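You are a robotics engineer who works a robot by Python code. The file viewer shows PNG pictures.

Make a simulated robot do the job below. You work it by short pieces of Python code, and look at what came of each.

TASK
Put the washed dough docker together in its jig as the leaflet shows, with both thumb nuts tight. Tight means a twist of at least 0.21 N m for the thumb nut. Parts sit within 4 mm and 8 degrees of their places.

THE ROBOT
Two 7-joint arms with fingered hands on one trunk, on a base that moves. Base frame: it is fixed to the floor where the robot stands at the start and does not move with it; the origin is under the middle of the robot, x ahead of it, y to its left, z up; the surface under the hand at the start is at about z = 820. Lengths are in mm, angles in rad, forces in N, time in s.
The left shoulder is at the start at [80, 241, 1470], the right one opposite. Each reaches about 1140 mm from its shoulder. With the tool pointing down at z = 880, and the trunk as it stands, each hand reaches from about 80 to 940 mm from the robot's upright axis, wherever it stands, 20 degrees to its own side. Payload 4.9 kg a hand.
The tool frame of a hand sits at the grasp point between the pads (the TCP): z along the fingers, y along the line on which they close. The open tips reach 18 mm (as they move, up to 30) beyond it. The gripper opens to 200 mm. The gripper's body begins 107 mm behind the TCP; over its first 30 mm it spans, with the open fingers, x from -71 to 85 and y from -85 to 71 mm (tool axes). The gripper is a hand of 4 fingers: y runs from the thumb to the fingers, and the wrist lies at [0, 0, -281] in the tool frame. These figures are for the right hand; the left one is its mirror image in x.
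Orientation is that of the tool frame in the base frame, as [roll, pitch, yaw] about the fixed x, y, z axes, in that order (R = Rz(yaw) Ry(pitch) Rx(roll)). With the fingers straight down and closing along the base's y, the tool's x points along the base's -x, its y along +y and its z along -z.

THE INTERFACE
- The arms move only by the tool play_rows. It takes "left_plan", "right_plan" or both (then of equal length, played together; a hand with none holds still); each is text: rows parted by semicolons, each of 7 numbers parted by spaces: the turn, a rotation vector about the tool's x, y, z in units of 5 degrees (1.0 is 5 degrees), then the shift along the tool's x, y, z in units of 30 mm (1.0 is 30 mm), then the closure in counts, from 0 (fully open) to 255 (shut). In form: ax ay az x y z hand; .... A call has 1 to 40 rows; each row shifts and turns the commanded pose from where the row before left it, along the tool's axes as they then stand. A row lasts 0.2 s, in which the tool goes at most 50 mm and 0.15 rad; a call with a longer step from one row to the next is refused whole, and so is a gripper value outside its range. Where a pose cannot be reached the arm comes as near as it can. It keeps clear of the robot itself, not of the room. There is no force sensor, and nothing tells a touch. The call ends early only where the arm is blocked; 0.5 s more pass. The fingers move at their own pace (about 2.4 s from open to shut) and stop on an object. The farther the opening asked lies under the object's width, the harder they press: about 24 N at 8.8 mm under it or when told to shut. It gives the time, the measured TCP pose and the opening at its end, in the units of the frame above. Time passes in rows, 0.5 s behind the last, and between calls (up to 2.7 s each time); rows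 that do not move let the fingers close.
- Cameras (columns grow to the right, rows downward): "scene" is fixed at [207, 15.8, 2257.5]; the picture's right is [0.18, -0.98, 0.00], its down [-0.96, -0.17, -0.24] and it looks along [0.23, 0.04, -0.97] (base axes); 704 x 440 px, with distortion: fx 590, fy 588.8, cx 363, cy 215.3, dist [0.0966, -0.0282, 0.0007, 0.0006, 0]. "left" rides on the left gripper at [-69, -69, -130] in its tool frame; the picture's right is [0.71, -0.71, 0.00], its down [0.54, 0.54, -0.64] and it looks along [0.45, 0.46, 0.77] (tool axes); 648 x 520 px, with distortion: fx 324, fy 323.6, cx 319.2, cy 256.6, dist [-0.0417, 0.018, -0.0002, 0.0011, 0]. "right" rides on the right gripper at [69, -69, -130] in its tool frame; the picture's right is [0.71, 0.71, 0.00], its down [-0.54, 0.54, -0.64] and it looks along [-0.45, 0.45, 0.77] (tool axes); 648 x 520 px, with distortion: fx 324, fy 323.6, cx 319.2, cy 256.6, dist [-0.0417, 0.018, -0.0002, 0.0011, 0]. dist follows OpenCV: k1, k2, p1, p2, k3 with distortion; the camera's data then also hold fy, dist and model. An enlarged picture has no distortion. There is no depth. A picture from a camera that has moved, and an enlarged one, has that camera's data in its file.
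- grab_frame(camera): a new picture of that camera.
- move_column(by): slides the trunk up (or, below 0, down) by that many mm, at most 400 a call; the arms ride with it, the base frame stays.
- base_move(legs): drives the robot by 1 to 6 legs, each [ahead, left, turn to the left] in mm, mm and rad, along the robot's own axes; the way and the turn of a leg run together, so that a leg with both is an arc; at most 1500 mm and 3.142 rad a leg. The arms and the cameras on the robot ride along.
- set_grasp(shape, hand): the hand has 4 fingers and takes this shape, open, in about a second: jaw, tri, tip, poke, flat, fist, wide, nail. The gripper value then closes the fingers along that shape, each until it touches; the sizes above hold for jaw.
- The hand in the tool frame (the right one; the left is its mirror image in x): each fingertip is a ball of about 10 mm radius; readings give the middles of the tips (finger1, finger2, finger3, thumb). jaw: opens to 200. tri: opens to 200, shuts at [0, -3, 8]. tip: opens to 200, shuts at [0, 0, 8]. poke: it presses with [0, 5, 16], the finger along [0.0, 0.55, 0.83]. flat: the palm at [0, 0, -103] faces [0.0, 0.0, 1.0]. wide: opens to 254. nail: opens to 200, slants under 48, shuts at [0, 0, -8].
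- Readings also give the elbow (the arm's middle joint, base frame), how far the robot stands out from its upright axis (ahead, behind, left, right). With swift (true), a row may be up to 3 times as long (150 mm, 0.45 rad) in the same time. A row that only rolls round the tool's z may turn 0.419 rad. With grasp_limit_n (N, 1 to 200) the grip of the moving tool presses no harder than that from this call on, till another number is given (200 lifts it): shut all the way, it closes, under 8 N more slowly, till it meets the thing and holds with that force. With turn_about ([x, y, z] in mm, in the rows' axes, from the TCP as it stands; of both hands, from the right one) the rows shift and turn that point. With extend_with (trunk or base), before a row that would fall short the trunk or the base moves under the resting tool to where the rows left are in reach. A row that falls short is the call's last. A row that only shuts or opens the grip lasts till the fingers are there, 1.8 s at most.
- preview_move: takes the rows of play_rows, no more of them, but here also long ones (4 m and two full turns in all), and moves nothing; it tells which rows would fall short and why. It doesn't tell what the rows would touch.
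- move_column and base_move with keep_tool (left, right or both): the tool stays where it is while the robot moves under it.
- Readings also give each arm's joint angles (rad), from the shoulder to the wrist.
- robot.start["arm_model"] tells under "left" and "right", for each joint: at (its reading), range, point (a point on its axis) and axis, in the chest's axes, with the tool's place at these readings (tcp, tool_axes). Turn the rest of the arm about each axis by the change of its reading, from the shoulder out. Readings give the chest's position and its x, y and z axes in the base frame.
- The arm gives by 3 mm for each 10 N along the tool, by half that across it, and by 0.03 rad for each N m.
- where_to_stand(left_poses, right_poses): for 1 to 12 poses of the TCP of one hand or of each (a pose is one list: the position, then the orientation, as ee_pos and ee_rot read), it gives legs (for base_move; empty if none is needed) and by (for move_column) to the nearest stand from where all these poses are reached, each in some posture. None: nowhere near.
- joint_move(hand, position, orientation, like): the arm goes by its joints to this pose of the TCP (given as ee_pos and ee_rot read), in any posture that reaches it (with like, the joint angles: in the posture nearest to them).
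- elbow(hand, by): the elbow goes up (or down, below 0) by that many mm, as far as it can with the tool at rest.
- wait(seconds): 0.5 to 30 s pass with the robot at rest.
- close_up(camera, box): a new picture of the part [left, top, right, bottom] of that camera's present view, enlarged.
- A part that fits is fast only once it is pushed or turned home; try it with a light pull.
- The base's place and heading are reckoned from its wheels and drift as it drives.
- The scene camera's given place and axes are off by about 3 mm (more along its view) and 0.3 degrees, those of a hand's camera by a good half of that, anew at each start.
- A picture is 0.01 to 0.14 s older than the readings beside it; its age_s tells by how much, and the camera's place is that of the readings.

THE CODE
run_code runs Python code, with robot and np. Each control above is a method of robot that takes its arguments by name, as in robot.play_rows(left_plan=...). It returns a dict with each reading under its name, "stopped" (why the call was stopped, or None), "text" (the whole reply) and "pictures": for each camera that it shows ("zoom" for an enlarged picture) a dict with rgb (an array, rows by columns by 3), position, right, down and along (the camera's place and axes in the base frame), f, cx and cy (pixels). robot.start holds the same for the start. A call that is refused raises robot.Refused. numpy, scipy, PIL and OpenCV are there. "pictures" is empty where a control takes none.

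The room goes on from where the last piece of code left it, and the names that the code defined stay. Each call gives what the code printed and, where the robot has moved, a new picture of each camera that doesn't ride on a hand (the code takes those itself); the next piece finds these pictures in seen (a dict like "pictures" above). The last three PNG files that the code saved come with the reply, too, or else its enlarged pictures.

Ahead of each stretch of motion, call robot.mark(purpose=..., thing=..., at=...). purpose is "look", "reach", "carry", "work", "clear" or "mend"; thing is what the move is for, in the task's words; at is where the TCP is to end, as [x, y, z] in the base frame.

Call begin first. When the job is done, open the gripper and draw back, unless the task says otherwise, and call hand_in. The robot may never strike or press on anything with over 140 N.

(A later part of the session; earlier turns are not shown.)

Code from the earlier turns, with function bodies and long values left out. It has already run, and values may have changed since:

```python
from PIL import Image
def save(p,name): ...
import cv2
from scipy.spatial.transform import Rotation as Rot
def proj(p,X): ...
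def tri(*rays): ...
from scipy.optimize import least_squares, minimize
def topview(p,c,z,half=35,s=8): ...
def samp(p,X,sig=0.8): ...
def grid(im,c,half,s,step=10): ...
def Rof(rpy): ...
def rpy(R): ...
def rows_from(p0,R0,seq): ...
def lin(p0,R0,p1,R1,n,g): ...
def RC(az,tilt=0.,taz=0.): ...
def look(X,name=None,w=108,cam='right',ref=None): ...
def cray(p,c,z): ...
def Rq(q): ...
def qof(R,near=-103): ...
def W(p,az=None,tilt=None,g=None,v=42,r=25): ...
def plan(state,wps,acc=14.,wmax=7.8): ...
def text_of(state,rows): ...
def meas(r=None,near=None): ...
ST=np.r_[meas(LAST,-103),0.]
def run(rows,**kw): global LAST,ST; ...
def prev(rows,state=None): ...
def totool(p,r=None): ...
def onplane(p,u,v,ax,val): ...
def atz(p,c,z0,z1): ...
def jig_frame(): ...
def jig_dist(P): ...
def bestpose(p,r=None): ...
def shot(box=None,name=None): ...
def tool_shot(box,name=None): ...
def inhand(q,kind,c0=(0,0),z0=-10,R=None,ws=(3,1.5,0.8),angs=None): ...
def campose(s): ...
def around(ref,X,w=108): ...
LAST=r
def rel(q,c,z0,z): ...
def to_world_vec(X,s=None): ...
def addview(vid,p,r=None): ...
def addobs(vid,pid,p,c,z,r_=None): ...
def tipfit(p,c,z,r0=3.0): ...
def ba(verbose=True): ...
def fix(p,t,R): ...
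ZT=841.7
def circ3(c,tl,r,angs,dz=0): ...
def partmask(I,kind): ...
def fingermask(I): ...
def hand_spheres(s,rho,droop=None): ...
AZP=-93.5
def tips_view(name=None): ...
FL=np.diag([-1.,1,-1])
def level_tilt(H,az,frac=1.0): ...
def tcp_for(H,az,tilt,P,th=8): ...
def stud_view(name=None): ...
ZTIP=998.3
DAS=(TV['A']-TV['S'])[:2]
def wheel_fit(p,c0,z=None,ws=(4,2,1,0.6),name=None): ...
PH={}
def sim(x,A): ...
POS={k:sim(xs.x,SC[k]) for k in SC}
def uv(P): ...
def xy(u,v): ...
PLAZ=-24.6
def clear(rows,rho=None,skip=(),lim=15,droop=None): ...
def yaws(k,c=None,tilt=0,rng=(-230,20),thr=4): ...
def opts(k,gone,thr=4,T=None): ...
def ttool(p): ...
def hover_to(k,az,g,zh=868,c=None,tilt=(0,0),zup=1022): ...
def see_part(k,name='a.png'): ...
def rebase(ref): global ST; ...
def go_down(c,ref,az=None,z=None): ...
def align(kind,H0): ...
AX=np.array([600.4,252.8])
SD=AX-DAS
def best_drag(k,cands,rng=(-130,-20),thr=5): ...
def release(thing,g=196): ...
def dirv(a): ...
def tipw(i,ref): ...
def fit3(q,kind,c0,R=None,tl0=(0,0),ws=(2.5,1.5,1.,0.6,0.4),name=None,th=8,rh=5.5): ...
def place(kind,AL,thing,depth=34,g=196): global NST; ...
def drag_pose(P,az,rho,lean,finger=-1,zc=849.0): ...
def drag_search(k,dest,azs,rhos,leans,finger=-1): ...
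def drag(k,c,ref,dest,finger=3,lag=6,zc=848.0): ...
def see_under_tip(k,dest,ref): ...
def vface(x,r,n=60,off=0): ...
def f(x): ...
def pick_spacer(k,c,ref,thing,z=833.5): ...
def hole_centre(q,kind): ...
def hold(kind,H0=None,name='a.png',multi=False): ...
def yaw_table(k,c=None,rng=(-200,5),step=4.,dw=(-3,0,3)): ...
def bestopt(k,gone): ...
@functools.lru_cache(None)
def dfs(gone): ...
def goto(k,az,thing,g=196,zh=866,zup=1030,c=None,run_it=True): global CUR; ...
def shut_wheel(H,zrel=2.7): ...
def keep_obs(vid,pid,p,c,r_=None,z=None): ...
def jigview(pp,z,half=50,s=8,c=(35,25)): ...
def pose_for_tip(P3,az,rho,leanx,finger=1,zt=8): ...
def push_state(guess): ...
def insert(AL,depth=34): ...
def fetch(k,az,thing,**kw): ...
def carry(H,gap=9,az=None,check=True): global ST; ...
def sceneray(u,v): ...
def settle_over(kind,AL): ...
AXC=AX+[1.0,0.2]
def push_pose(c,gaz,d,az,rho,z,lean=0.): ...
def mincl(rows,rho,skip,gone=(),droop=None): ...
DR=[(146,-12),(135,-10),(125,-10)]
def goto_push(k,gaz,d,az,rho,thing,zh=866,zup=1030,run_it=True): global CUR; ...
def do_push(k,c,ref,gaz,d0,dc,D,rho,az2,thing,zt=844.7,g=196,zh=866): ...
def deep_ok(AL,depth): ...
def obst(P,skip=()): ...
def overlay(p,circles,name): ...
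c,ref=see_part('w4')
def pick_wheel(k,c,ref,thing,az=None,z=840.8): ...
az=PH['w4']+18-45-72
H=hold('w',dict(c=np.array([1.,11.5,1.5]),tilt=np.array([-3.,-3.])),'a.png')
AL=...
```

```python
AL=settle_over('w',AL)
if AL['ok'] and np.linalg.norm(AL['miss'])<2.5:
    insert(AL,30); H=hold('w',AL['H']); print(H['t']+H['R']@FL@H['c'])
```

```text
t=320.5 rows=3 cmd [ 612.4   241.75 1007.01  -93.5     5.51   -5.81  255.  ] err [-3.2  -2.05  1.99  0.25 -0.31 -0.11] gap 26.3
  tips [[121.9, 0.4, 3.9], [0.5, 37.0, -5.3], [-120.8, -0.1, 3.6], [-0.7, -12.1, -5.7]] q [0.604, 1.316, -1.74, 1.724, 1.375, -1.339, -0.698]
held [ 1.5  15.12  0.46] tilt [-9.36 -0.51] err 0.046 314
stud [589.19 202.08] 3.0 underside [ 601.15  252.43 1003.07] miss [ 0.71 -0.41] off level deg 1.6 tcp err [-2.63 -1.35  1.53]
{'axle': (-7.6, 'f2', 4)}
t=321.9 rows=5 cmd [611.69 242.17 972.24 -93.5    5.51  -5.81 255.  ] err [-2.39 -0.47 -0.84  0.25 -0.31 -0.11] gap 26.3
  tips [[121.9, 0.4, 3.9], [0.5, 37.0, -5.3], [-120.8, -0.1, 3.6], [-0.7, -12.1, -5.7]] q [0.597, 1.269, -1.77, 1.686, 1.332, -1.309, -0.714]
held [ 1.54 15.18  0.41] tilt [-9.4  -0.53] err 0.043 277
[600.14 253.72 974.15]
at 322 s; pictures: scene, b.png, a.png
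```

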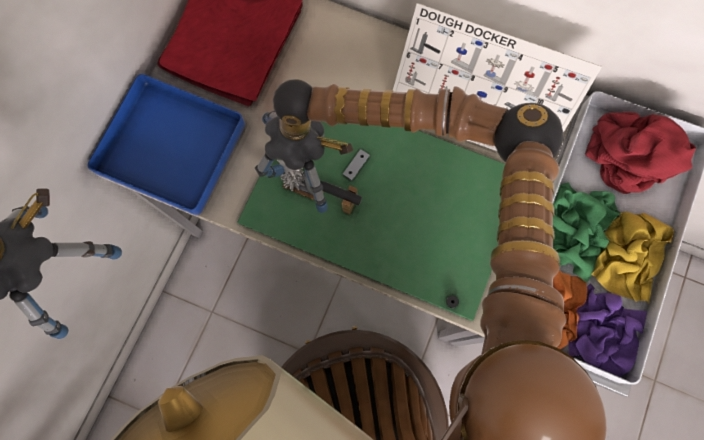

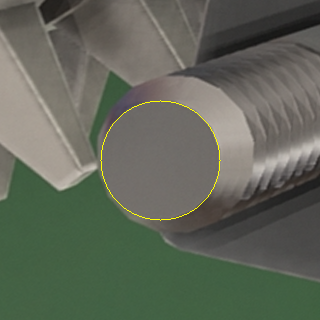

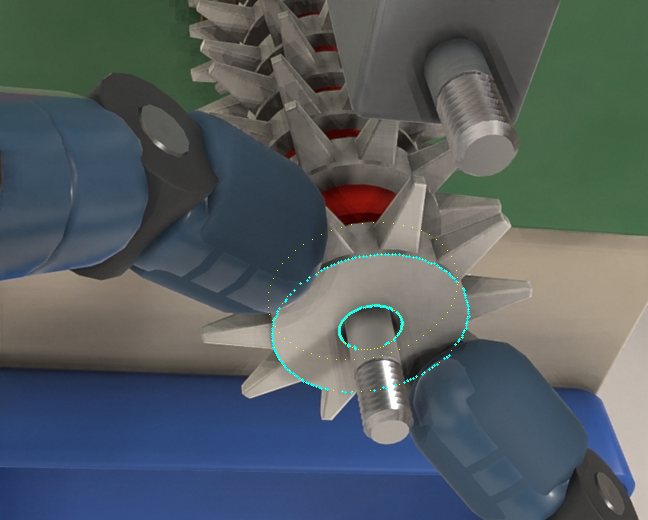

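```python
robot.mark(purpose='clear',thing='eighth wheel',at=[601,252,1030])
yv=to_world_vec([0,1,0]); yv[2]=0
rows=[np.r_[ST[:3]+yv*d+[0,0,dz],ST[3:6],196] for d,dz in ((0.3,0),(1,0),(3,0.3),(6,1),(9.5,2.5),(12,4))]
run(rows); ref=shot(name='c.png'); rebase(ref)
p=shot(around(ref,np.r_[AX,972],w=170)); overlay(p,[(AX,841.7+8*16,17),(AX,841.7+8*16,5.5),(AX,ZTIP,3),(SD,ZTIP,3)],'b.png')
```

```text
t=324.0 rows=6 cmd [603.82 251.07 976.24 -93.5    5.51  -5.81 196.  ] err [-1.72 -0.77  0.66  0.26 -0.39 -0.19] gap 47.8
  tips [[137.9, 0.1, -5.4], [-0.1, 32.9, -8.2], [-145.7, -0.1, -12.9], [-0.4, -33.1, -8.1]] q [0.576, 1.279, -1.768, 1.689, 1.339, -1.307, -0.691]
at 324 s; pictures: scene, c.png, b.png
```

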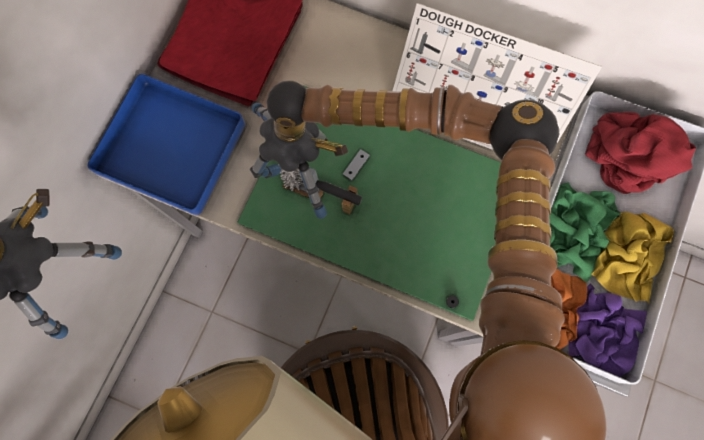

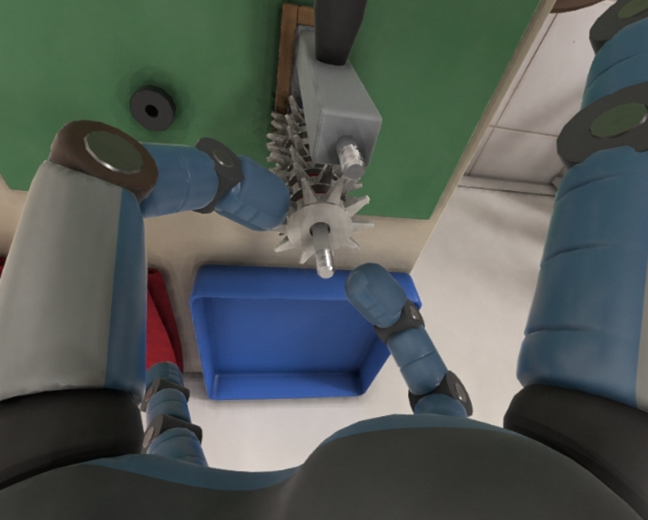

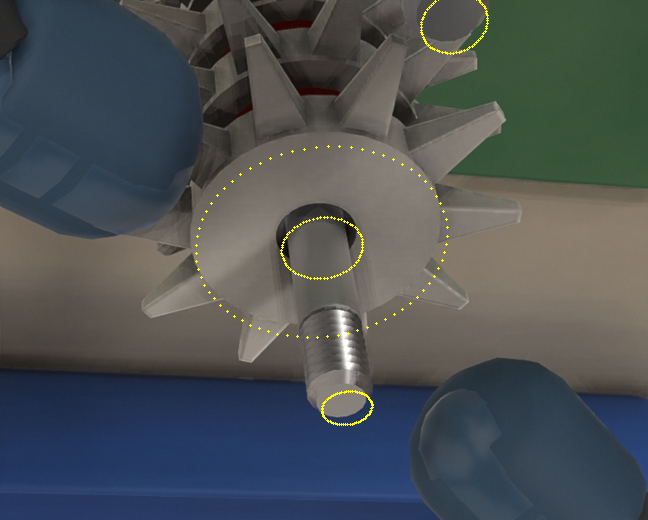

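```python
NST=16; POS.pop('w4',None)
NUTV2=shot(around(ref,np.r_[POS['n1'],845],w=108),'a.png')
for az in range(-200,10,4):
    cl=mincl(np.r_[POS['b1'],833.7,az,0,0,198],32,['b1'],droop=DR); m=min([(v[0],o,v[1]) for o,v in cl.items()]+[(20,'','')])
    if m[0]>0: print(az,cl)
```

```text
-152 {'cloth': (10.5, 'f2', 0), 'n1': (1.0, 'th', 0)}
-148 {'cloth': (10.3, 'f2', 0), 'stack': (14.9, 'f1', 0), 'n1': (4.8, 'th', 0)}
-144 {'jig': (11.6, 'f1', 0), 'cloth': (10.4, 'f2', 0), 'stack': (5.3, 'f1', 0), 'n1': (8.6, 'th', 0)}
at 324 s; pictures: a.png
```

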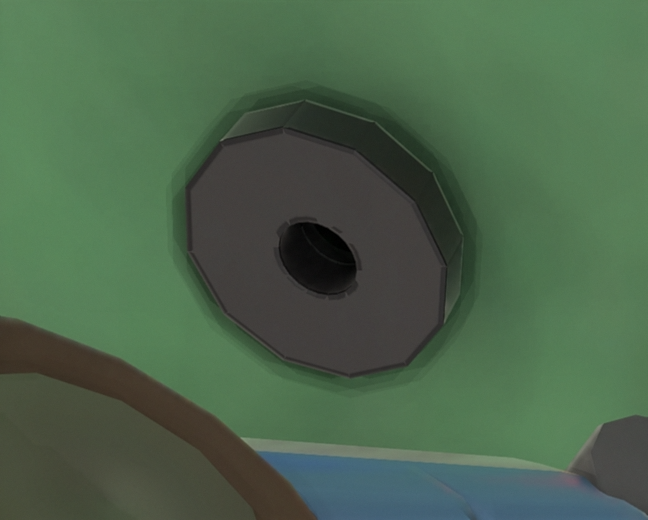

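```python
CUR='b1'; c=POS['b1']; az=-145.5
wps=[W(np.r_[ST[:2],1036],tilt=ST[4:6]*0.5,v=28,r=16),W(np.r_[c+[3,0],1030],az=az,tilt=(0,0),g=197,v=40,r=40),W(np.r_[c,890],v=34,r=5),W(np.r_[c,866],v=14)]
rows=plan(ST,wps,acc=10); cl=clear(rows,33,lim=12); pv=prev(rows); print(len(rows),cl,pv)
if min([v[0] for v in cl.values()]+[9])>=5 and 'every row' in pv:
    robot.mark(purpose='reach',thing='second blue spacer',at=np.r_[c,834].tolist())
    run(rows,grasp_limit_n=200); c,ref=see_part('b1'); save(ref,'b.png')
```

```text
16 {'stack': (9.0, 'f1', 15)} every row is in reach
t=328.2 rows=16 cmd [ 753.34  274.66  866.   -145.5     0.      0.    197.  ] err [-1.64  1.54  0.3   0.15 -0.26  0.2 ] gap 47.9
  tips [[145.9, 0.5, -13.5], [-0.1, 32.9, -8.2], [-145.7, -0.1, -12.9], [-0.4, -33.1, -8.1]] q [0.314, 1.173, -1.709, 1.009, 1.285, -1.248, -0.159]
b1 [754.28 275.57] 15.02 0.002 was [753.34 274.66]
tcp [752.14 276.08 866.68] offset [ 2.14 -0.51]
at 328 s; pictures: scene, a.png, b.png
```

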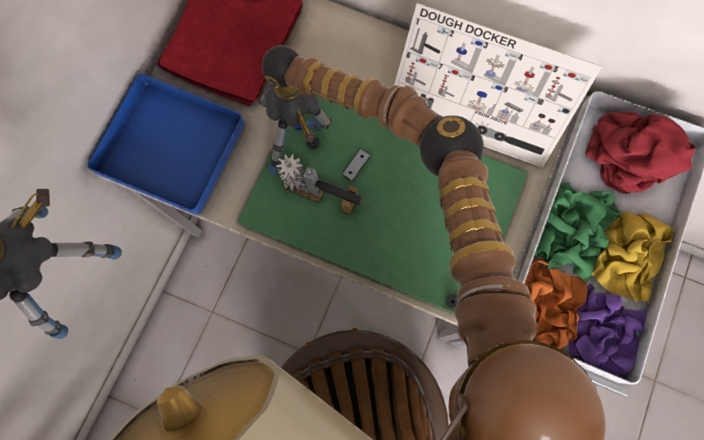

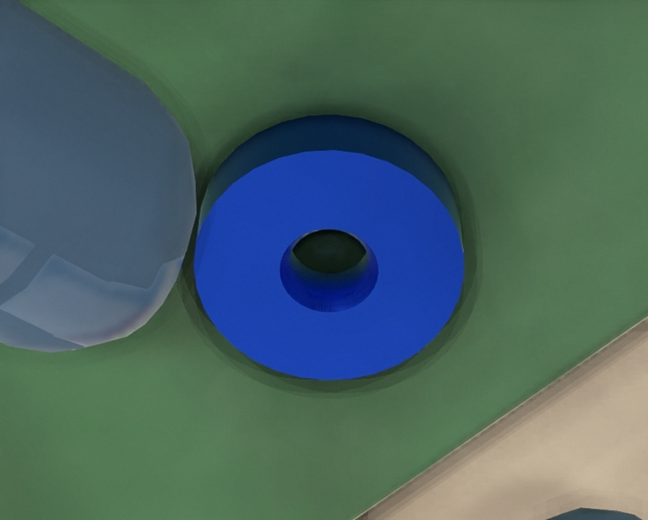

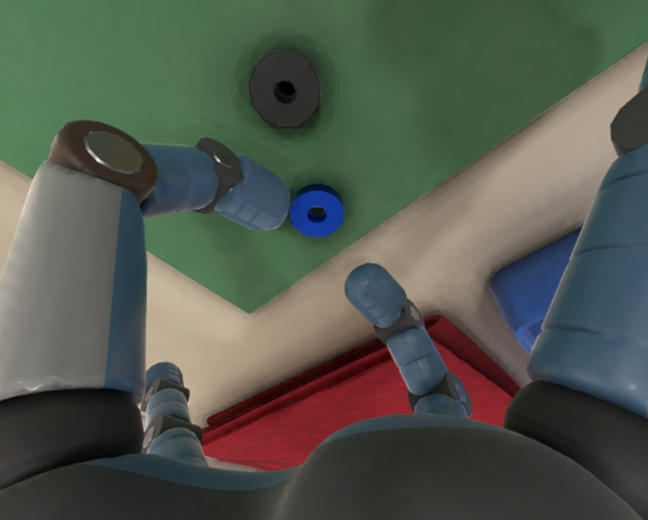

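```python
NUTV3=shot(around(ref,np.r_[POS['n1'],845],w=108),'c.png')
print(mincl(np.r_[c,833.7,-145.5,0,0,198],33,['b1'],droop=DR))
H=pick_spacer('b1',c,ref,'second blue spacer',z=833.8)
if H:
    ST[:3]=H['t']; tl=level_tilt(H,AZP)
    if np.hypot(*tl)<2: tl=np.zeros(2)
    tg=tcp_for(H,AZP,tl,np.r_[AXC,ZTIP+9]); p=ST[:3].copy()
    wps=[W(p+[0,0,22],v=12,r=8),W(np.r_[p[:2],tg[2]+22],v=36,r=45),W(np.r_[tg[:2],tg[2]+22],az=AZP,tilt=tl,v=36,r=14),W(tg,v=10)]
    rows=plan(ST,wps,acc=10); cl=clear(rows,23,skip=(CUR,),lim=12); pv=prev(rows); print(len(rows),cl,pv)
    if min([v[0] for v in cl.values()]+[9])>=5 and 'every row' in pv:
        run(rows); AL=settle_over('b',align('b',H))
```

```text
{'jig': (16.5, 'f1', 0), 'cloth': (9.1, 'f2', 0), 'stack': (10.1, 'f1', 0), 'n1': (7.9, 'th', 0)}
t=329.5 rows=5 cmd [ 754.28  275.57  833.8  -145.5     0.      0.    197.  ] err [ 1.42  0.03 -0.4   0.15 -0.19  0.24] gap 47.9
  tips [[145.9, 0.5, -13.5], [-0.1, 32.9, -8.2], [-145.7, -0.1, -12.9], [-0.4, -33.1, -8.1]] q [0.271, 1.143, -1.721, 0.909, 1.3, -1.197, -0.208]
held [-1.15 -0.52  7.75] tilt [0.07 0.13] err 0.039 274
t=330.8 rows=4 cmd [ 752.98  275.81  833.55 -145.5     0.      0.    255.  ] err [ 2.42  0.29  0.85  0.15 -0.26  0.2 ] gap 23.8
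  tips [[145.9, 0.5, -13.5], [0.1, 23.5, -7.1], [-145.7, -0.1, -12.9], [0.1, -21.9, -7.1]] q [0.272, 1.143, -1.721, 0.915, 1.297, -1.197, -0.204]
t=331.8 rows=3 cmd [ 752.98  275.81  852.55 -145.5     0.      0.    255.  ] err [ 2.62 -0.61  0.35  0.15 -0.32  0.15] gap 26.4
  tips [[121.4, 0.5, 2.7], [-0.3, 22.5, -9.0], [-122.9, 1.2, 2.8], [0.7, -23.2, -8.0]] q [0.298, 1.162, -1.714, 0.97, 1.29, -1.227, -0.178]
held [ 0.15 -0.68  8.2 ] tilt [1.96 0.21] err 0.022 280
15 {'stack': (10.4, 'f1', 3)} every row is in reach
t=335.3 rows=15 cmd [ 601.04  253.23 1007.1   -93.5     0.      0.    255.  ] err [-0.84  1.27 -0.6   0.13 -0.22  0.16] gap 25.4
  tips [[128.0, -0.5, 0.3], [-0.1, 21.8, -7.3], [-127.9, -0.2, -0.2], [0.2, -21.9, -7.9]] q [0.497, 1.349, -1.77, 1.712, 1.314, -1.41, -0.578]
held [ 0.41 -0.22  7.09] tilt [-1.24 -0.05] err 0.021 281
stud [589.27 201.59] 2.98 underside [ 600.39  254.62 1005.03] miss [-0.13  2.26] off level deg 1.5 tcp err [-1.22  1.42 -1.16]
t=336.1 rows=2 cmd [ 601.15  251.31 1004.87  -93.5     0.      0.    255.  ] err [-0.95  0.69 -0.87  0.02 -0.06  0.07] gap 25.3
  tips [[132.4, -0.1, -1.7], [-0.1, 21.8, -7.3], [-131.1, 0.1, -1.6], [0.2, -21.9, -7.9]] q [0.503, 1.346, -1.773, 1.714, 1.311, -1.408, -0.579]
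held [ 0.35 -0.3   7.15] tilt [-0.95  0.1 ] err 0.017 282
stud [589.4  202.08] 2.99 underside [ 601.07  252.25 1002.94] miss [ 0.41 -0.61] off level deg 1.1 tcp err [-0.62  1.04 -1.07]
at 336 s; pictures: scene, c.png, b.png, a.png
```

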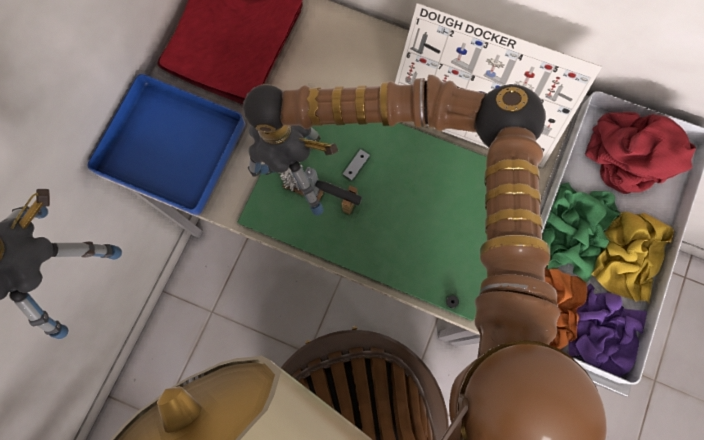

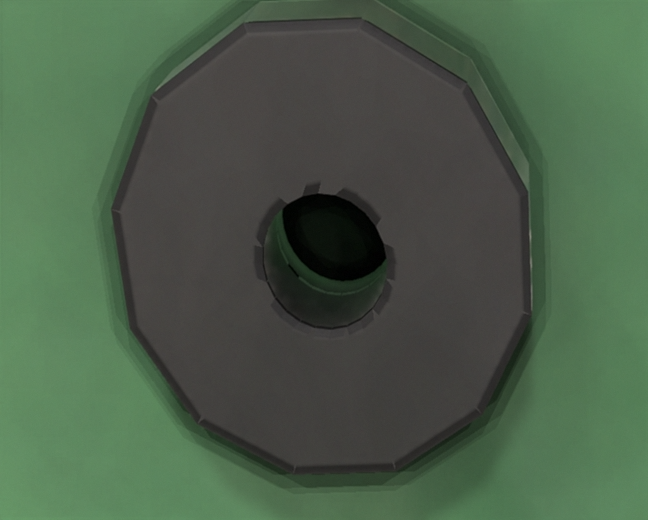

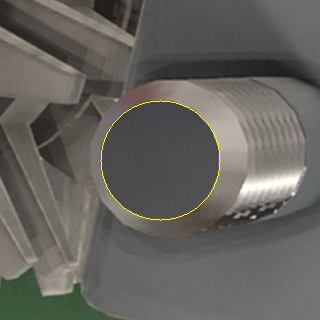

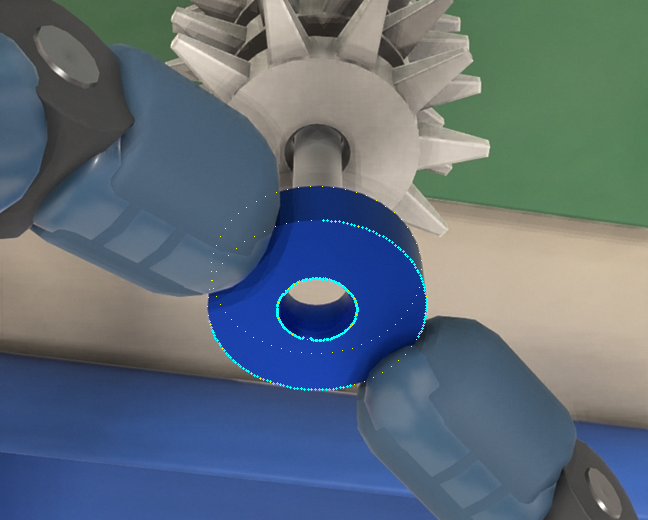

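```python
print(deep_ok(AL,24))
print(place('b',AL,'second blue spacer',depth=24),NST)
ref=shot(); p=shot(around(ref,np.r_[AX,980],w=170)); overlay(p,[(AX,841.7+8*NST,15),(AX,841.7+8*NST,5.5),(AX,ZTIP,3),(SD,ZTIP,3)],'b.png')
```

```text
({'axle': (8.1, 'f2', 0), 'stack': (4.5, 'f2', 0)}, {'stack': (4.7, 'f2', 0)})
{}
t=337.6 rows=5 cmd [600.74 251.91 976.23 -93.5    0.     0.   255.  ] err [-1.14 -0.01 -1.13  0.02 -0.14  0.15] gap 25.2
  tips [[130.7, -0.3, -1.3], [0.7, 22.7, -7.8], [-131.1, 0.1, -1.6], [0.2, -21.9, -7.9]] q [0.496, 1.326, -1.806, 1.688, 1.29, -1.374, -0.586]
held [ 0.3  -0.28  7.27] tilt [-0.94 -0.86] err 0.018 222
t=339.1 rows=1 cmd [600.74 251.91 976.23 -93.5    0.     0.   196.  ] err [-1.04 -0.11 -0.83  0.02 -0.14  0.15] gap 47.4
  tips [[145.2, 0.6, -13.7], [0.6, 33.4, -7.4], [-144.9, 0.2, -13.8], [-0.6, -32.8, -8.2]] q [0.496, 1.326, -1.806, 1.688, 1.29, -1.374, -0.586]
True 17
at 339 s; pictures: scene, a.png, c.png, b.png
```

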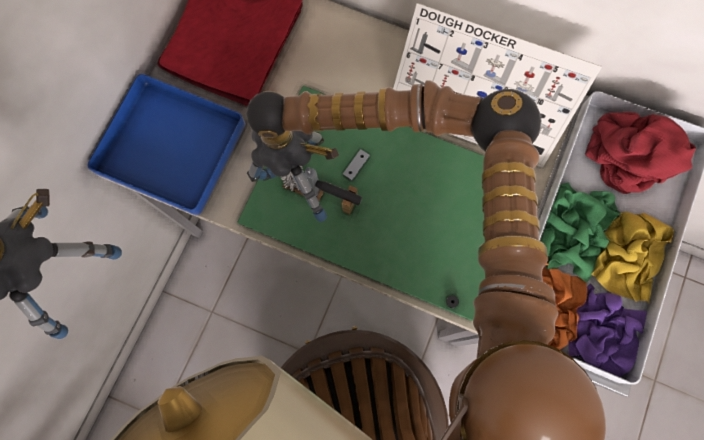

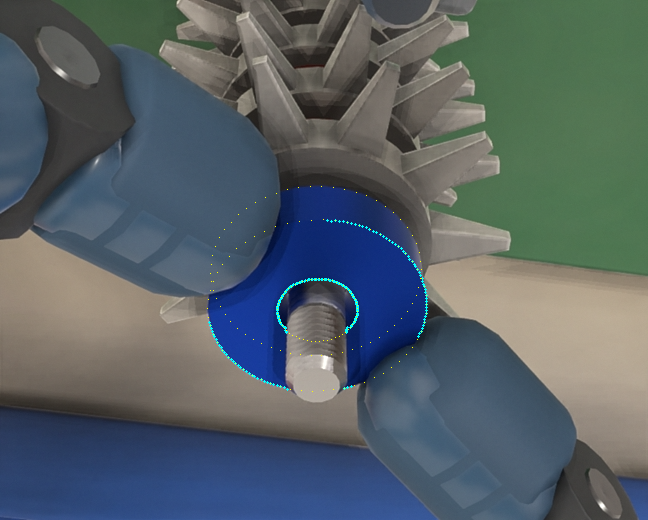

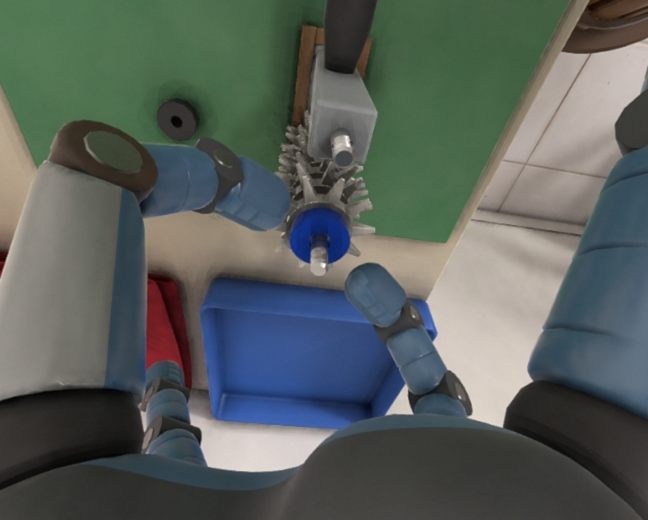

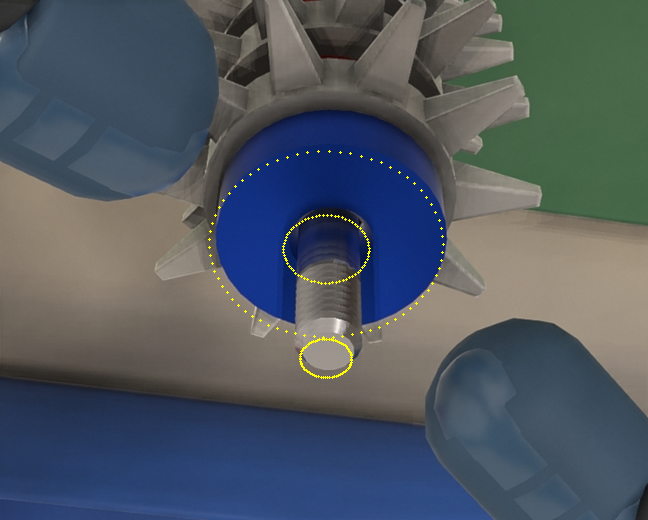

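```python
print(PLAZ)
for az in (-159.6,20.4):
    for off in (-15,0,15): print('direct',az,off,mincl(np.r_[POS['pl']+off*dirv(PLAZ),833.7,az,0,0,198],32,['pl'],droop=DR))
e=dirv(PLAZ); nrm=dirv(PLAZ-90)
P0=POS['pl']-30*e-(13.5+15)*nrm; print(uv(P0))
for az in (-100,-108):
  for rho in (55,65):
    for D in (0,30,58):
        s=pose_for_tip(np.r_[P0+D*dirv(-95),844.6],az,rho,0,finger=1); print('push',az,rho,D,mincl(s,rho,['pl']))
for cu,cv,rot in ((152,106,40),(152,106,45),(140,108,55),(140,108,64),(160,108,50)):
    print('pick',cu,cv,rot,mincl(np.r_[xy(cu,cv),833.7,-159.6+rot,0,0,198],32,['pl'],droop=DR))
```

```text
-24.6
direct -159.6 -15 {'handle': (-14.4, 'f1', 0), 'support': (11.7, 'body', 0), 'jig': (10.2, 'f1', 0)}
direct -159.6 0 {'handle': (-14.1, 'f1', 0), 'support': (13.4, 'f1', 0), 'jig': (9.0, 'f1', 0), 'leaflet': (9.4, 'f3', 0)}
direct -159.6 15 {'handle': (-10.9, 'f1', 0), 'support': (13.5, 'f1', 0), 'jig': (9.0, 'f1', 0), 'leaflet': (-3.0, 'f3', 0)}
direct 20.4 -15 {'handle': (-14.4, 'f3', 0), 'support': (11.7, 'body', 0), 'jig': (10.2, 'f3', 0)}
direct 20.4 0 {'handle': (-14.1, 'f3', 0), 'support': (13.4, 'f3', 0), 'jig': (9.0, 'f3', 0), 'leaflet': (9.4, 'f1', 0)}
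direct 20.4 15 {'handle': (-10.9, 'f3', 0), 'support': (13.5, 'f3', 0), 'jig': (9.0, 'f3', 0), 'leaflet': (-3.0, 'f1', 0)}
(np.float64(89.33131262295174), np.float64(76.82709887801798))
push -100 55 0 {}
push -100 55 30 {}
push -100 55 58 {}
push -100 65 0 {}
push -100 65 30 {}
push -100 65 58 {}
push -108 55 0 {'handle': (9.6, 'f1', 0), 'support': (17.5, 'f1', 0)}
push -108 55 30 {}
push -108 55 58 {}
push -108 65 0 {'handle': (19.6, 'f1', 0)}
push -108 65 30 {}
push -108 65 58 {}
pick 152 106 40 {'handle': (1.8, 'f1', 0), 'support': (14.0, 'f1', 0)}
pick 152 106 45 {'handle': (10.0, 'f1', 0), 'support': (16.6, 'body', 0)}
pick 140 108 55 {'handle': (19.0, 'f1', 0), 'support': (17.9, 'body', 0)}
pick 140 108 64 {'support': (17.9, 'body', 0)}
pick 160 108 50 {'support': (17.9, 'body', 0)}
at 339 s; pictures: none, as the robot has not moved
```

```python
CUR='pl'; s=pose_for_tip(np.r_[P0,866],-100,60,0,finger=1)
wps=[W(np.r_[ST[:2],1038],v=28,r=16),W(np.r_[s[:2],1030],az=-100,v=40,r=45),W(s[:3]+[0,0,25],g=s[6],v=34,r=5),W(s[:3],v=14)]
rows=plan(ST,wps,acc=10); cl=clear(rows,None,lim=14); pv=prev(rows); print(len(rows),cl,pv)
if min([v[0] for v in cl.values()]+[9])>=4 and 'every row' in pv:
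    robot.mark(purpose='reach',thing='plate, to swing it clear of the handle',at=(s[:3]-[0,0,21]).tolist())
    run(rows); ref=shot(name='b.png'); p=shot(around(ref,np.r_[POS['pl'],ZT],w=240),'a.png'); PLV1=p
    Image.fromarray(grid(topview(p,POS['pl'],ZT,50,6),POS['pl'],50,6)).save('c.png')
```

```text
14 {'stack': (4.3, 'f2', 0)} every row is in reach
t=342.4 rows=14 cmd [ 690.57   99.86  874.   -100.      0.      0.    127.5 ] err [-0.87  0.24  0.    0.16 -0.05 -0.22] gap 99.4
  tips [[146.1, -0.3, -12.8], [-0.4, 58.8, 8.1], [-145.9, -0.1, -13.0], [-0.3, -60.1, 7.9]] q [0.784, 1.236, -1.943, 1.606, 1.199, -1.227, -0.777]
at 342 s; pictures: scene, b.png, a.png, c.png
```

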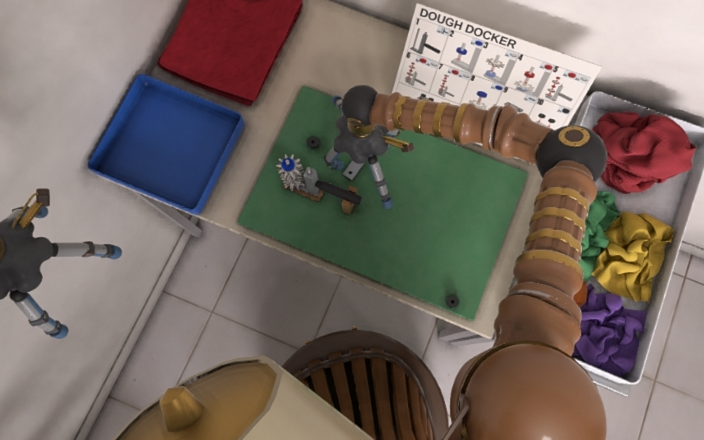

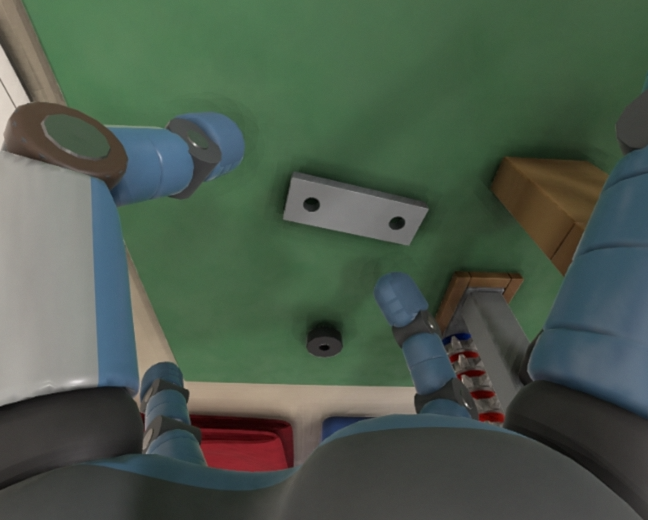

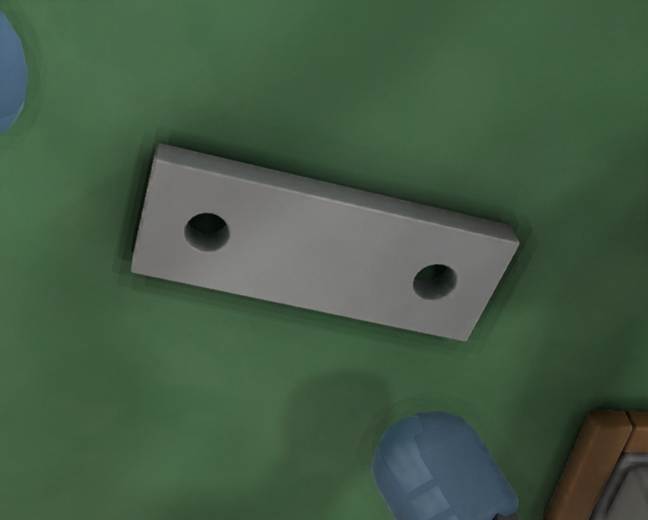

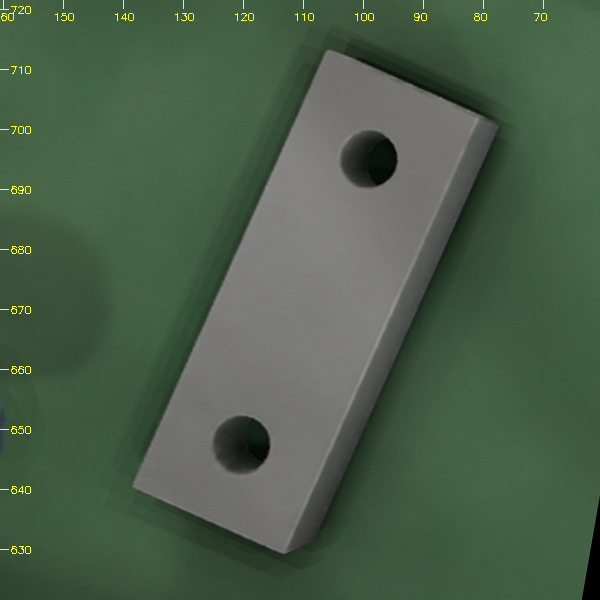

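```python
PD=dict(L=39.6,Wd=13.7,R=4.8,S=26.0)
def plate_model(d):
    P=[];N=[];G=[]
    for sg in (1,-1):
        for x in np.linspace(-36,36,49): P.append([x,sg*d['Wd'],0]);N.append([0,sg,0]);G.append(0)
        for y in np.linspace(-11.5,11.5,24): P.append([sg*d['L'],y,0]);N.append([sg,0,0]);G.append(1)
        for a in np.linspace(0,2*np.pi,60,endpoint=False): P.append([sg*d['S']+d['R']*np.cos(a),d['R']*np.sin(a),0]);N.append([-np.cos(a),-np.sin(a),0]);G.append(2)
    return np.array(P,float),np.array(N,float),np.array(G)
def pose_R(x): return Rot.from_euler('ZYX',[x[3],x[4],x[5]],degrees=True).as_matrix()
def plate_fit(p,x0,free=(0,1,3),ws=(3,1.5,.8,.5),dims=False,name=None,prior=None):
    """x = centre of the top face, yaw, pitch, roll (deg)"""
    x=np.array(x0,float); d=dict(PD); free=list(free)
    for w in ws:
        P,N,G=plate_model(d); R=pose_R(x); X=P@R.T+x[:3]; Nw=N@R.T
        ss=np.linspace(-w,w,int(2*w/0.08)|1); I=samp(p,X[:,None,:]+ss[None,:,None]*Nw[:,None,:],0.9)
        ok=~np.isnan(I).any((1,2)); I=np.nan_to_num(I)
        g=np.linalg.norm(np.gradient(I,axis=1),axis=-1); j=g[:,1:-1].argmax(1)+1; ii=np.arange(len(j))
        den=g[ii,j-1]-2*g[ii,j]+g[ii,j+1]; off=ss[j]+np.clip(0.5*(g[ii,j-1]-g[ii,j+1])/np.where(abs(den)>1e-9,den,1),-.5,.5)*(ss[1]-ss[0])
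        a=np.nan_to_num(samp(p,X+(off-0.7)[:,None]*Nw)); b=np.nan_to_num(samp(p,X+(off+0.7)[:,None]*Nw))
        grey=(abs(a[:,2]-a[:,0])<0.12*a[:,0]+4)&(abs(a[:,1]-a[:,0])<0.12*a[:,0]+4)
        blue=(b[:,2]>1.22*b[:,0])&(b[:,2]>1.02*b[:,1])
        ok&=grey&~blue&(g[ii,j]>0.6)&(j>1)&(j<len(ss)-2)
        E=proj(p,X+off[:,None]*Nw); T=np.cross(Nw,R[:,2]); t=proj(p,X+0.1*T)-proj(p,X); t/=np.linalg.norm(t,axis=1,keepdims=True); n2=np.stack([t[:,1],-t[:,0]],1)
        sc=p['f']/np.linalg.norm(x[:3]-p['position'])
        def f(v):
            y=x.copy(); y[free]=v[:len(free)]; dd=dict(zip(d,v[len(free):])) if dims else d
            r=((proj(p,plate_model(dd)[0]@pose_R(y).T+y[:3])-E)*n2).sum(1)[ok]/sc
            if prior is not None: r=np.r_[r,(y-np.array(x0))[free]*np.array(prior)[free]]
            return r
        s=least_squares(f,np.r_[x[free],list(d.values()) if dims else []],loss='cauchy',f_scale=max(0.08,w/8))
        x[free]=s.x[:len(free)]
        if dims: d=dict(zip(d,s.x[len(free):]))
    r=s.fun[:ok.sum()]
    if name:
        im=np.asarray(p['rgb']).astype(np.uint8).copy()
        for u,v in proj(p,plate_model(d)[0]@pose_R(x).T+x[:3]): cv2.circle(im,(int(round(u)),int(round(v))),0,(255,255,0),-1)
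        for u,v in E[ok]: cv2.circle(im,(int(round(u)),int(round(v))),1,(0,255,255),-1)
        Image.fromarray(im).save(name)
    return x,d,float(np.median(abs(r))),int((abs(r)<0.2).sum())
x,d,e_,n_=plate_fit(PLV1,[671.3,109.6,ZT,-24.2,0,0],ws=(1.5,1,.6,.4),dims=True,name='a.png'); print(x,d,e_,n_)
k=26/d['S']; PD=dict(L=d['L']*k,Wd=d['Wd']*k,R=d['R']*k,S=26.); print(PD)
print(plate_fit(PLV1,x,free=range(6),ws=(1,.6,.4)))
PX=x; print('f2',tipw(1,ref))
```

```text
[671.34 109.62 841.7  -24.08   0.     0.  ] {'L': np.float64(40.12976288209087), 'Wd': np.float64(13.969199241059632), 'R': np.float64(4.678632801198553), 'S': np.float64(25.99153544932575)} 0.04826362047286971 246
{'L': np.float64(40.14283176800273), 'Wd': np.float64(13.973748529618794), 'R': np.float64(4.680156471260646), 'S': 26.0}
(array([671.29, 109.43, 842.02, -24.32,  -0.45,  -0.22]), {'L': np.float64(40.14283176800273), 'Wd': np.float64(13.973748529618794), 'R': np.float64(4.680156471260646), 'S': 26.0}, 0.044112005336817285, 248)
f2 [657.01 148.71 866.53]
at 342 s; pictures: a.png
```

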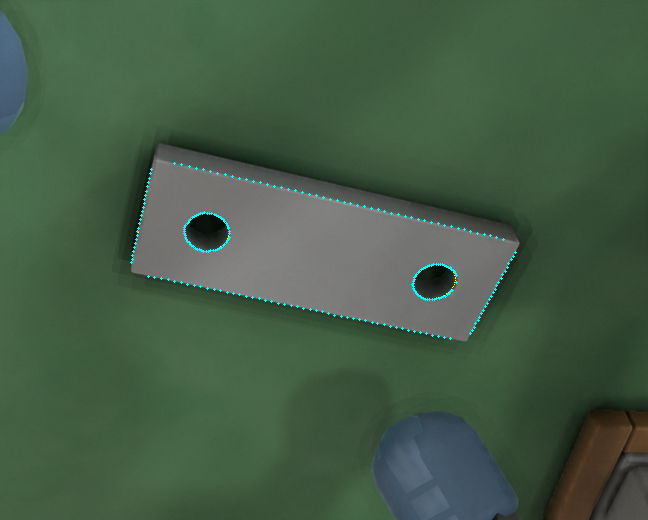

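```python
POS['pl']=PX[:2].copy(); PLAZ=PX[3]; e=dirv(PLAZ); nrm=dirv(PLAZ-90); rebase(ref)
P0=POS['pl']-30*e-28*nrm; P1=P0+24*dirv(-108); P2=P1+36*dirv(-86)
S=[pose_for_tip(np.r_[P,844.5],-100,60,0,finger=1)[:3] for P in (P0,P1,P2)]
r1=plan(ST,[W(S[0]+[0,0,10],v=10,r=4),W(S[0],v=6,r=2),W(S[1],v=8,r=12),W(S[2],v=8)])
c2=xy(148,107)
r2=plan(r1[-1],[W(S[2]+np.r_[-4*dirv(-70),16],v=8,r=5),W(np.r_[c2,876],az=-108,g=196,v=12,r=4),W(np.r_[c2,868],v=6)])
print(clear(r1,60,skip=('pl',),lim=15),clear(r2,None,skip=('pl',),lim=15),prev(np.r_[r1,r2]))
robot.mark(purpose='work',thing='plate, swung clear of the handle',at=S[2].tolist())
run(np.r_[r1,r2]); ref=shot(name='b.png'); p=shot(around(ref,np.r_[c2,ZT],w=260),'a.png')
Image.fromarray(grid(topview(p,c2,ZT,55,5),c2,55,5)).save('c.png')
```

```text
{} {} every row is in reach
t=346.5 rows=18 cmd [ 672.97   85.21  868.   -108.      0.      0.    196.  ] err [ 0.83  0.49 -0.7   0.19  0.06  0.13] gap 47.9
  tips [[142.4, 0.7, -8.2], [0.4, 32.4, -7.6], [-142.9, 0.1, -11.1], [0.5, -32.6, -7.3]] q [0.829, 1.204, -1.95, 1.655, 1.15, -1.251, -0.618]
at 347 s; pictures: scene, b.png, a.png, c.png
```

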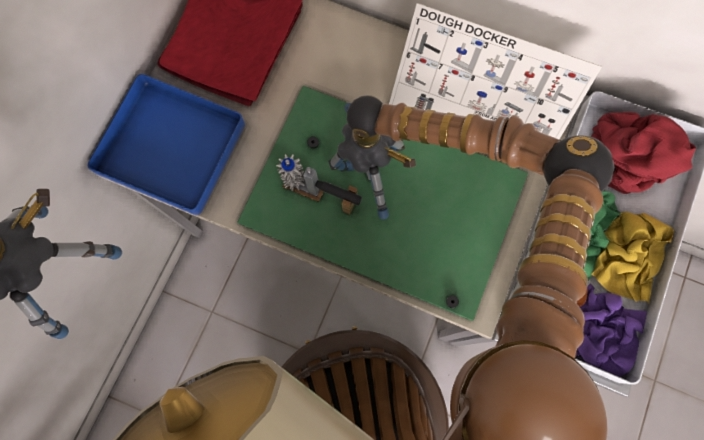

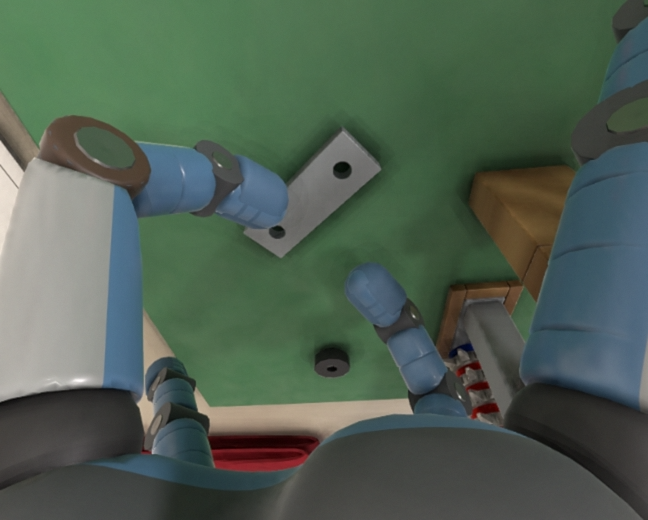

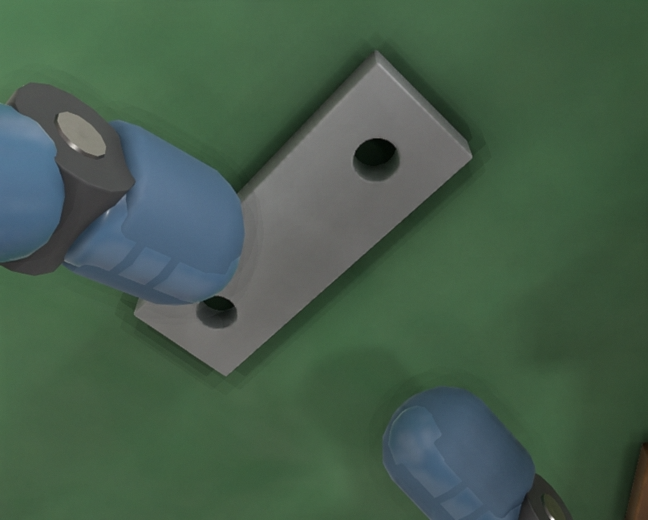

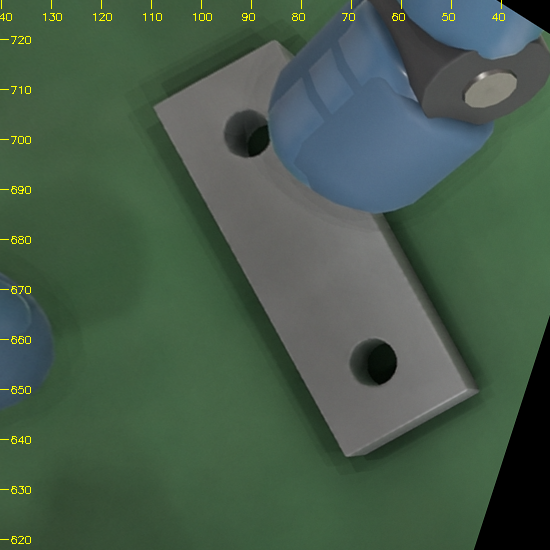

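```python
x,d,e_,n_=plate_fit(p,[678.4,78,ZT,28.7,0,0],ws=(2,1,.6,.4),name='a.png'); print(x,e_,n_)
POS['pl']=x[:2].copy(); PLAZ=x[3]; az=PLAZ-135
cl=mincl(np.r_[POS['pl'],833.7,az,0,0,198],32,['pl'],droop=DR); print(az,cl,uv(POS['pl']))
BOXP=[200,110,440,303]
def hold_plate(x0,name='a.png',free=range(6),ws=(2,1,.6,.4)):
    q=tool_shot(BOXP); x,d,e_,n_=plate_fit(q,x0,free=free,ws=ws,name=name,prior=[0.02]*6); t,R=bestpose(q['raw'])
    print('plate in hand',x,round(e_,3),n_); return dict(x=x,err=e_,N=n_,t=t,R=R)
if e_<0.1 and min([v[0] for v in cl.values()]+[9])>=5:
    robot.mark(purpose='reach',thing='plate',at=np.r_[POS['pl'],834].tolist())
    go_down(POS['pl'],ref,az=az,z=834.0)
    HP=hold_plate([0.5,0,7.7,0,0,0],'b.png')
```

```text
[678.29  78.09 841.7   28.86   0.     0.  ] 0.03268301390610698 226
-106.1435304889461 {} (np.float64(153.80612914955944), np.float64(113.72287326375508))
t=348.0 rows=5 cmd [ 678.29   78.09  834.   -106.14    0.      0.    196.  ] err [-0.49 -0.79  0.6   0.05 -0.17  0.07] gap 46.9
  tips [[145.1, 0.3, -12.6], [0.4, 32.4, -7.6], [-140.0, 0.3, -7.8], [0.3, -33.3, -7.7]] q [0.827, 1.173, -1.984, 1.593, 1.127, -1.197, -0.679]
plate in hand [-0.22  0.68  7.59  0.    0.22  0.18] 0.033 261
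at 348 s; pictures: scene, a.png, b.png
```

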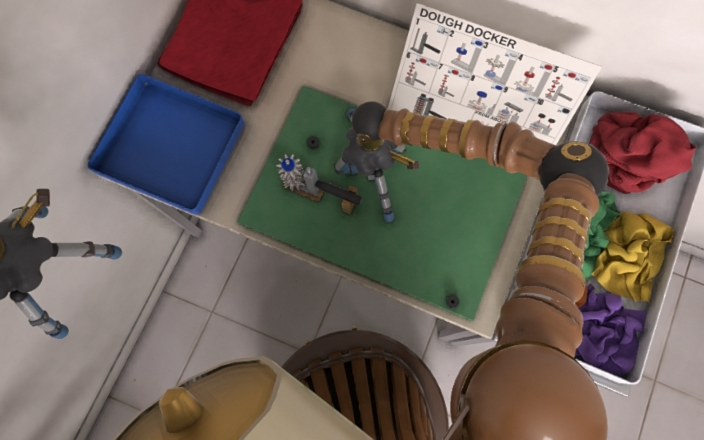

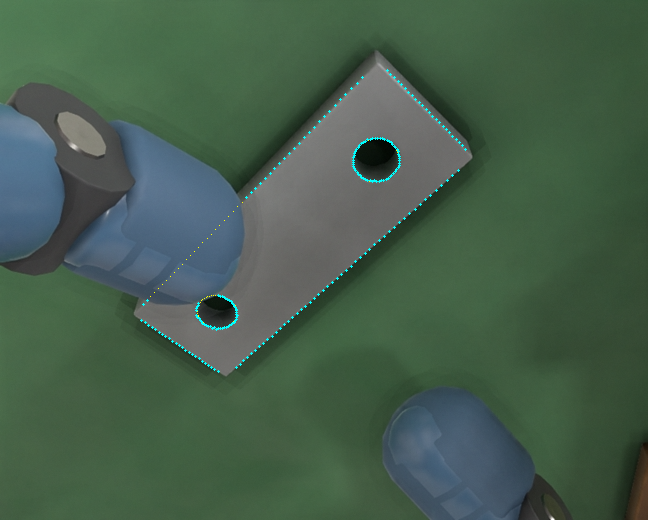

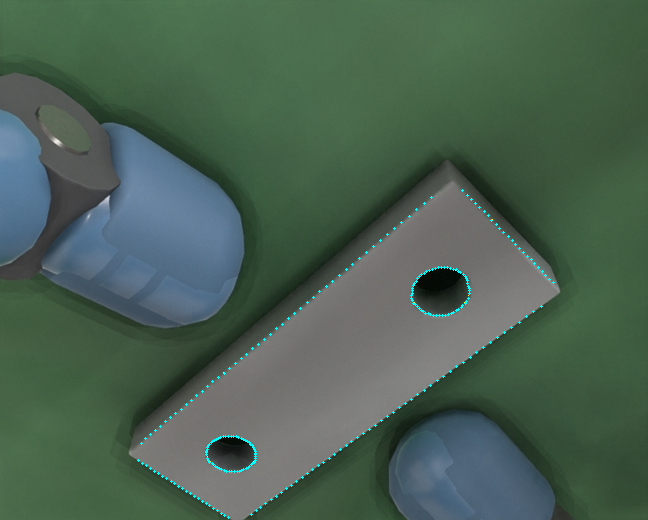

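```python
BOXP=[205,135,435,320]
s1=ST.copy(); s1[:2]+=to_world_vec([-0.6,0.3,0])[:2]; s1[2]-=0.9
s2=s1.copy(); s2[6]=255
run([s1,s2,s2,s2],grasp_limit_n=6)
HP0=hold_plate([0.3,0,8,0,0,0],'b.png')
robot.mark(purpose='carry',thing='plate onto axle and stud',at=[594.8,227.4,979])
run([ST+np.r_[0,0,dz,0,0,0,0] for dz in (4,11,19)])
HP=hold_plate(HP0['x'],'a.png',ws=(3,2,1,.6,.4))
```

```text
t=349.5 rows=4 cmd [ 677.62   78.07  833.1  -106.14    0.      0.    255.  ] err [-1.32 -0.47  0.9   0.05 -0.12 -0.03] gap 26.1
  tips [[143.4, 0.3, -11.1], [-0.5, 20.3, -8.6], [-144.2, 0.3, -11.6], [-0.3, -22.2, -9.3]] q [0.827, 1.171, -1.986, 1.595, 1.126, -1.197, -0.677]
plate in hand [ 0.88 -1.2   8.43  0.06  0.18  0.81] 0.042 226
t=350.6 rows=3 cmd [ 677.62   78.07  852.1  -106.14    0.      0.    255.  ] err [-1.12 -2.97  0.8   0.05 -0.17  0.07] gap 25.7
  tips [[119.4, 0.3, 5.3], [-0.5, 20.3, -8.6], [-122.1, 0.2, 3.5], [-0.3, -22.2, -9.3]] q [0.84, 1.192, -1.972, 1.634, 1.136, -1.222, -0.665]
plate in hand [ 1.   -1.02  8.25 -0.04  0.37  1.42] 0.04 214
at 351 s; pictures: scene, b.png, a.png
```

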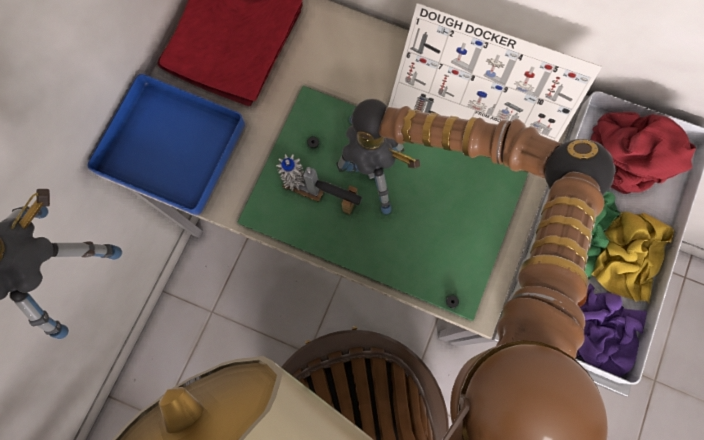

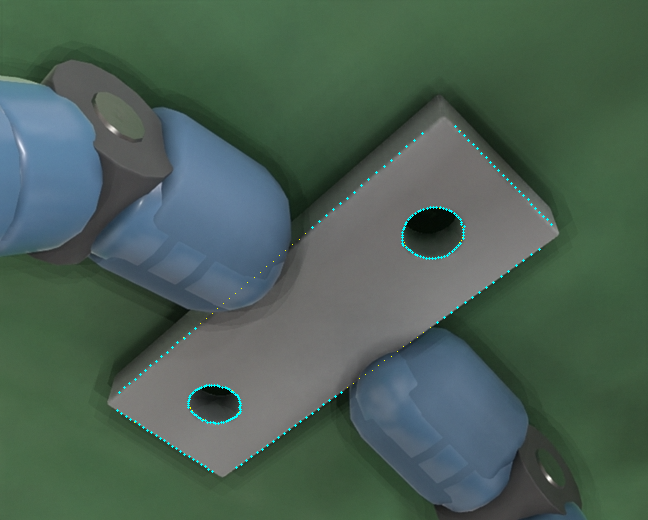

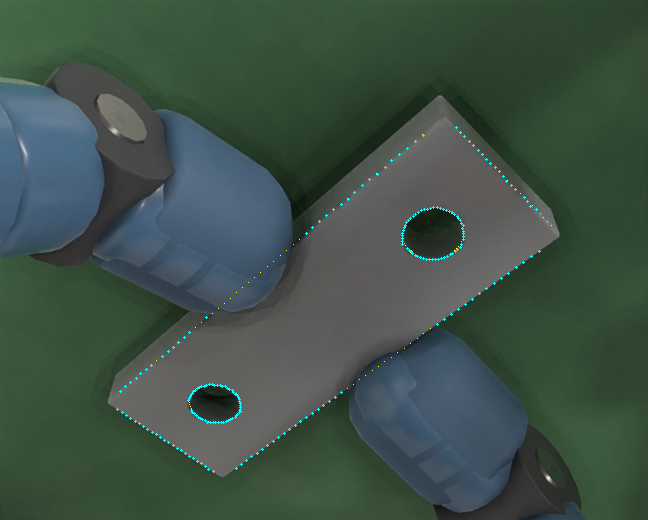

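```python
MID=(AX+SD)/2; AZPL=np.degrees(np.arctan2(-DAS[1],-DAS[0]))+45; print(MID,AZPL)
ST[:3]=HP['t']; az=AZPL-HP['x'][3]
tg=np.r_[MID,ZTIP+50]-Rq((az,0,0))@FL@(HP['x'][:3]-[0,0,8]); p0=ST[:3].copy()
wps=[W(p0+[0,0,22],v=12,r=8),W(np.r_[p0[:2]+0.15*(tg[:2]-p0[:2]),tg[2]+8],az=ST[3]+0.35*(az-ST[3]),v=32,r=70),W(np.r_[tg[:2],tg[2]+16],az=az,v=32,r=12),W(tg,v=9)]
rows=plan(ST,wps,acc=8); cl=clear(rows,22,skip=('pl',),lim=20); pv=prev(rows); print(len(rows),cl,pv)
print([(round(float(np.linalg.norm(r[:2]-MID))),round(float(r[2]))) for r in rows])
if min([v[0] for v in cl.values()]+[9])>=6 and 'every row' in pv:
    run(rows); HP=hold_plate(HP['x'],'a.png',ws=(3,2,1,.6,.4)); c_,r_,ref=stud_view('b.png'); print(c_,r_,SD); save(ref,'c.png')
```

```text
[594.77 227.42] -57.49749362421694
15 {} every row is in reach
[(172, 859), (172, 871), (170, 890), (166, 915), (162, 946), (158, 977), (151, 1008), (136, 1035), (110, 1053), (80, 1060), (49, 1061), (23, 1063), (5, 1063), (1, 1054), (1, 1048)]
t=354.0 rows=15 cmd [ 593.56  226.66 1048.05  -57.46    0.      0.    255.  ] err [ 0.74  0.94 -1.45  0.19 -0.24  0.11] gap 25.7
  tips [[116.1, 0.1, 5.1], [-0.5, 20.3, -8.6], [-115.8, 0.2, 5.5], [-0.3, -22.2, -9.3]] q [0.557, 1.44, -1.778, 1.822, 1.382, -1.401, -1.173]
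plate in hand [ 2.28  0.16  5.93 -1.31 -1.57  2.94] 0.065 165
[590.17 201.98] 2.9915753931259 [589.15 202.03]
at 354 s; pictures: scene, a.png, b.png, c.png
```

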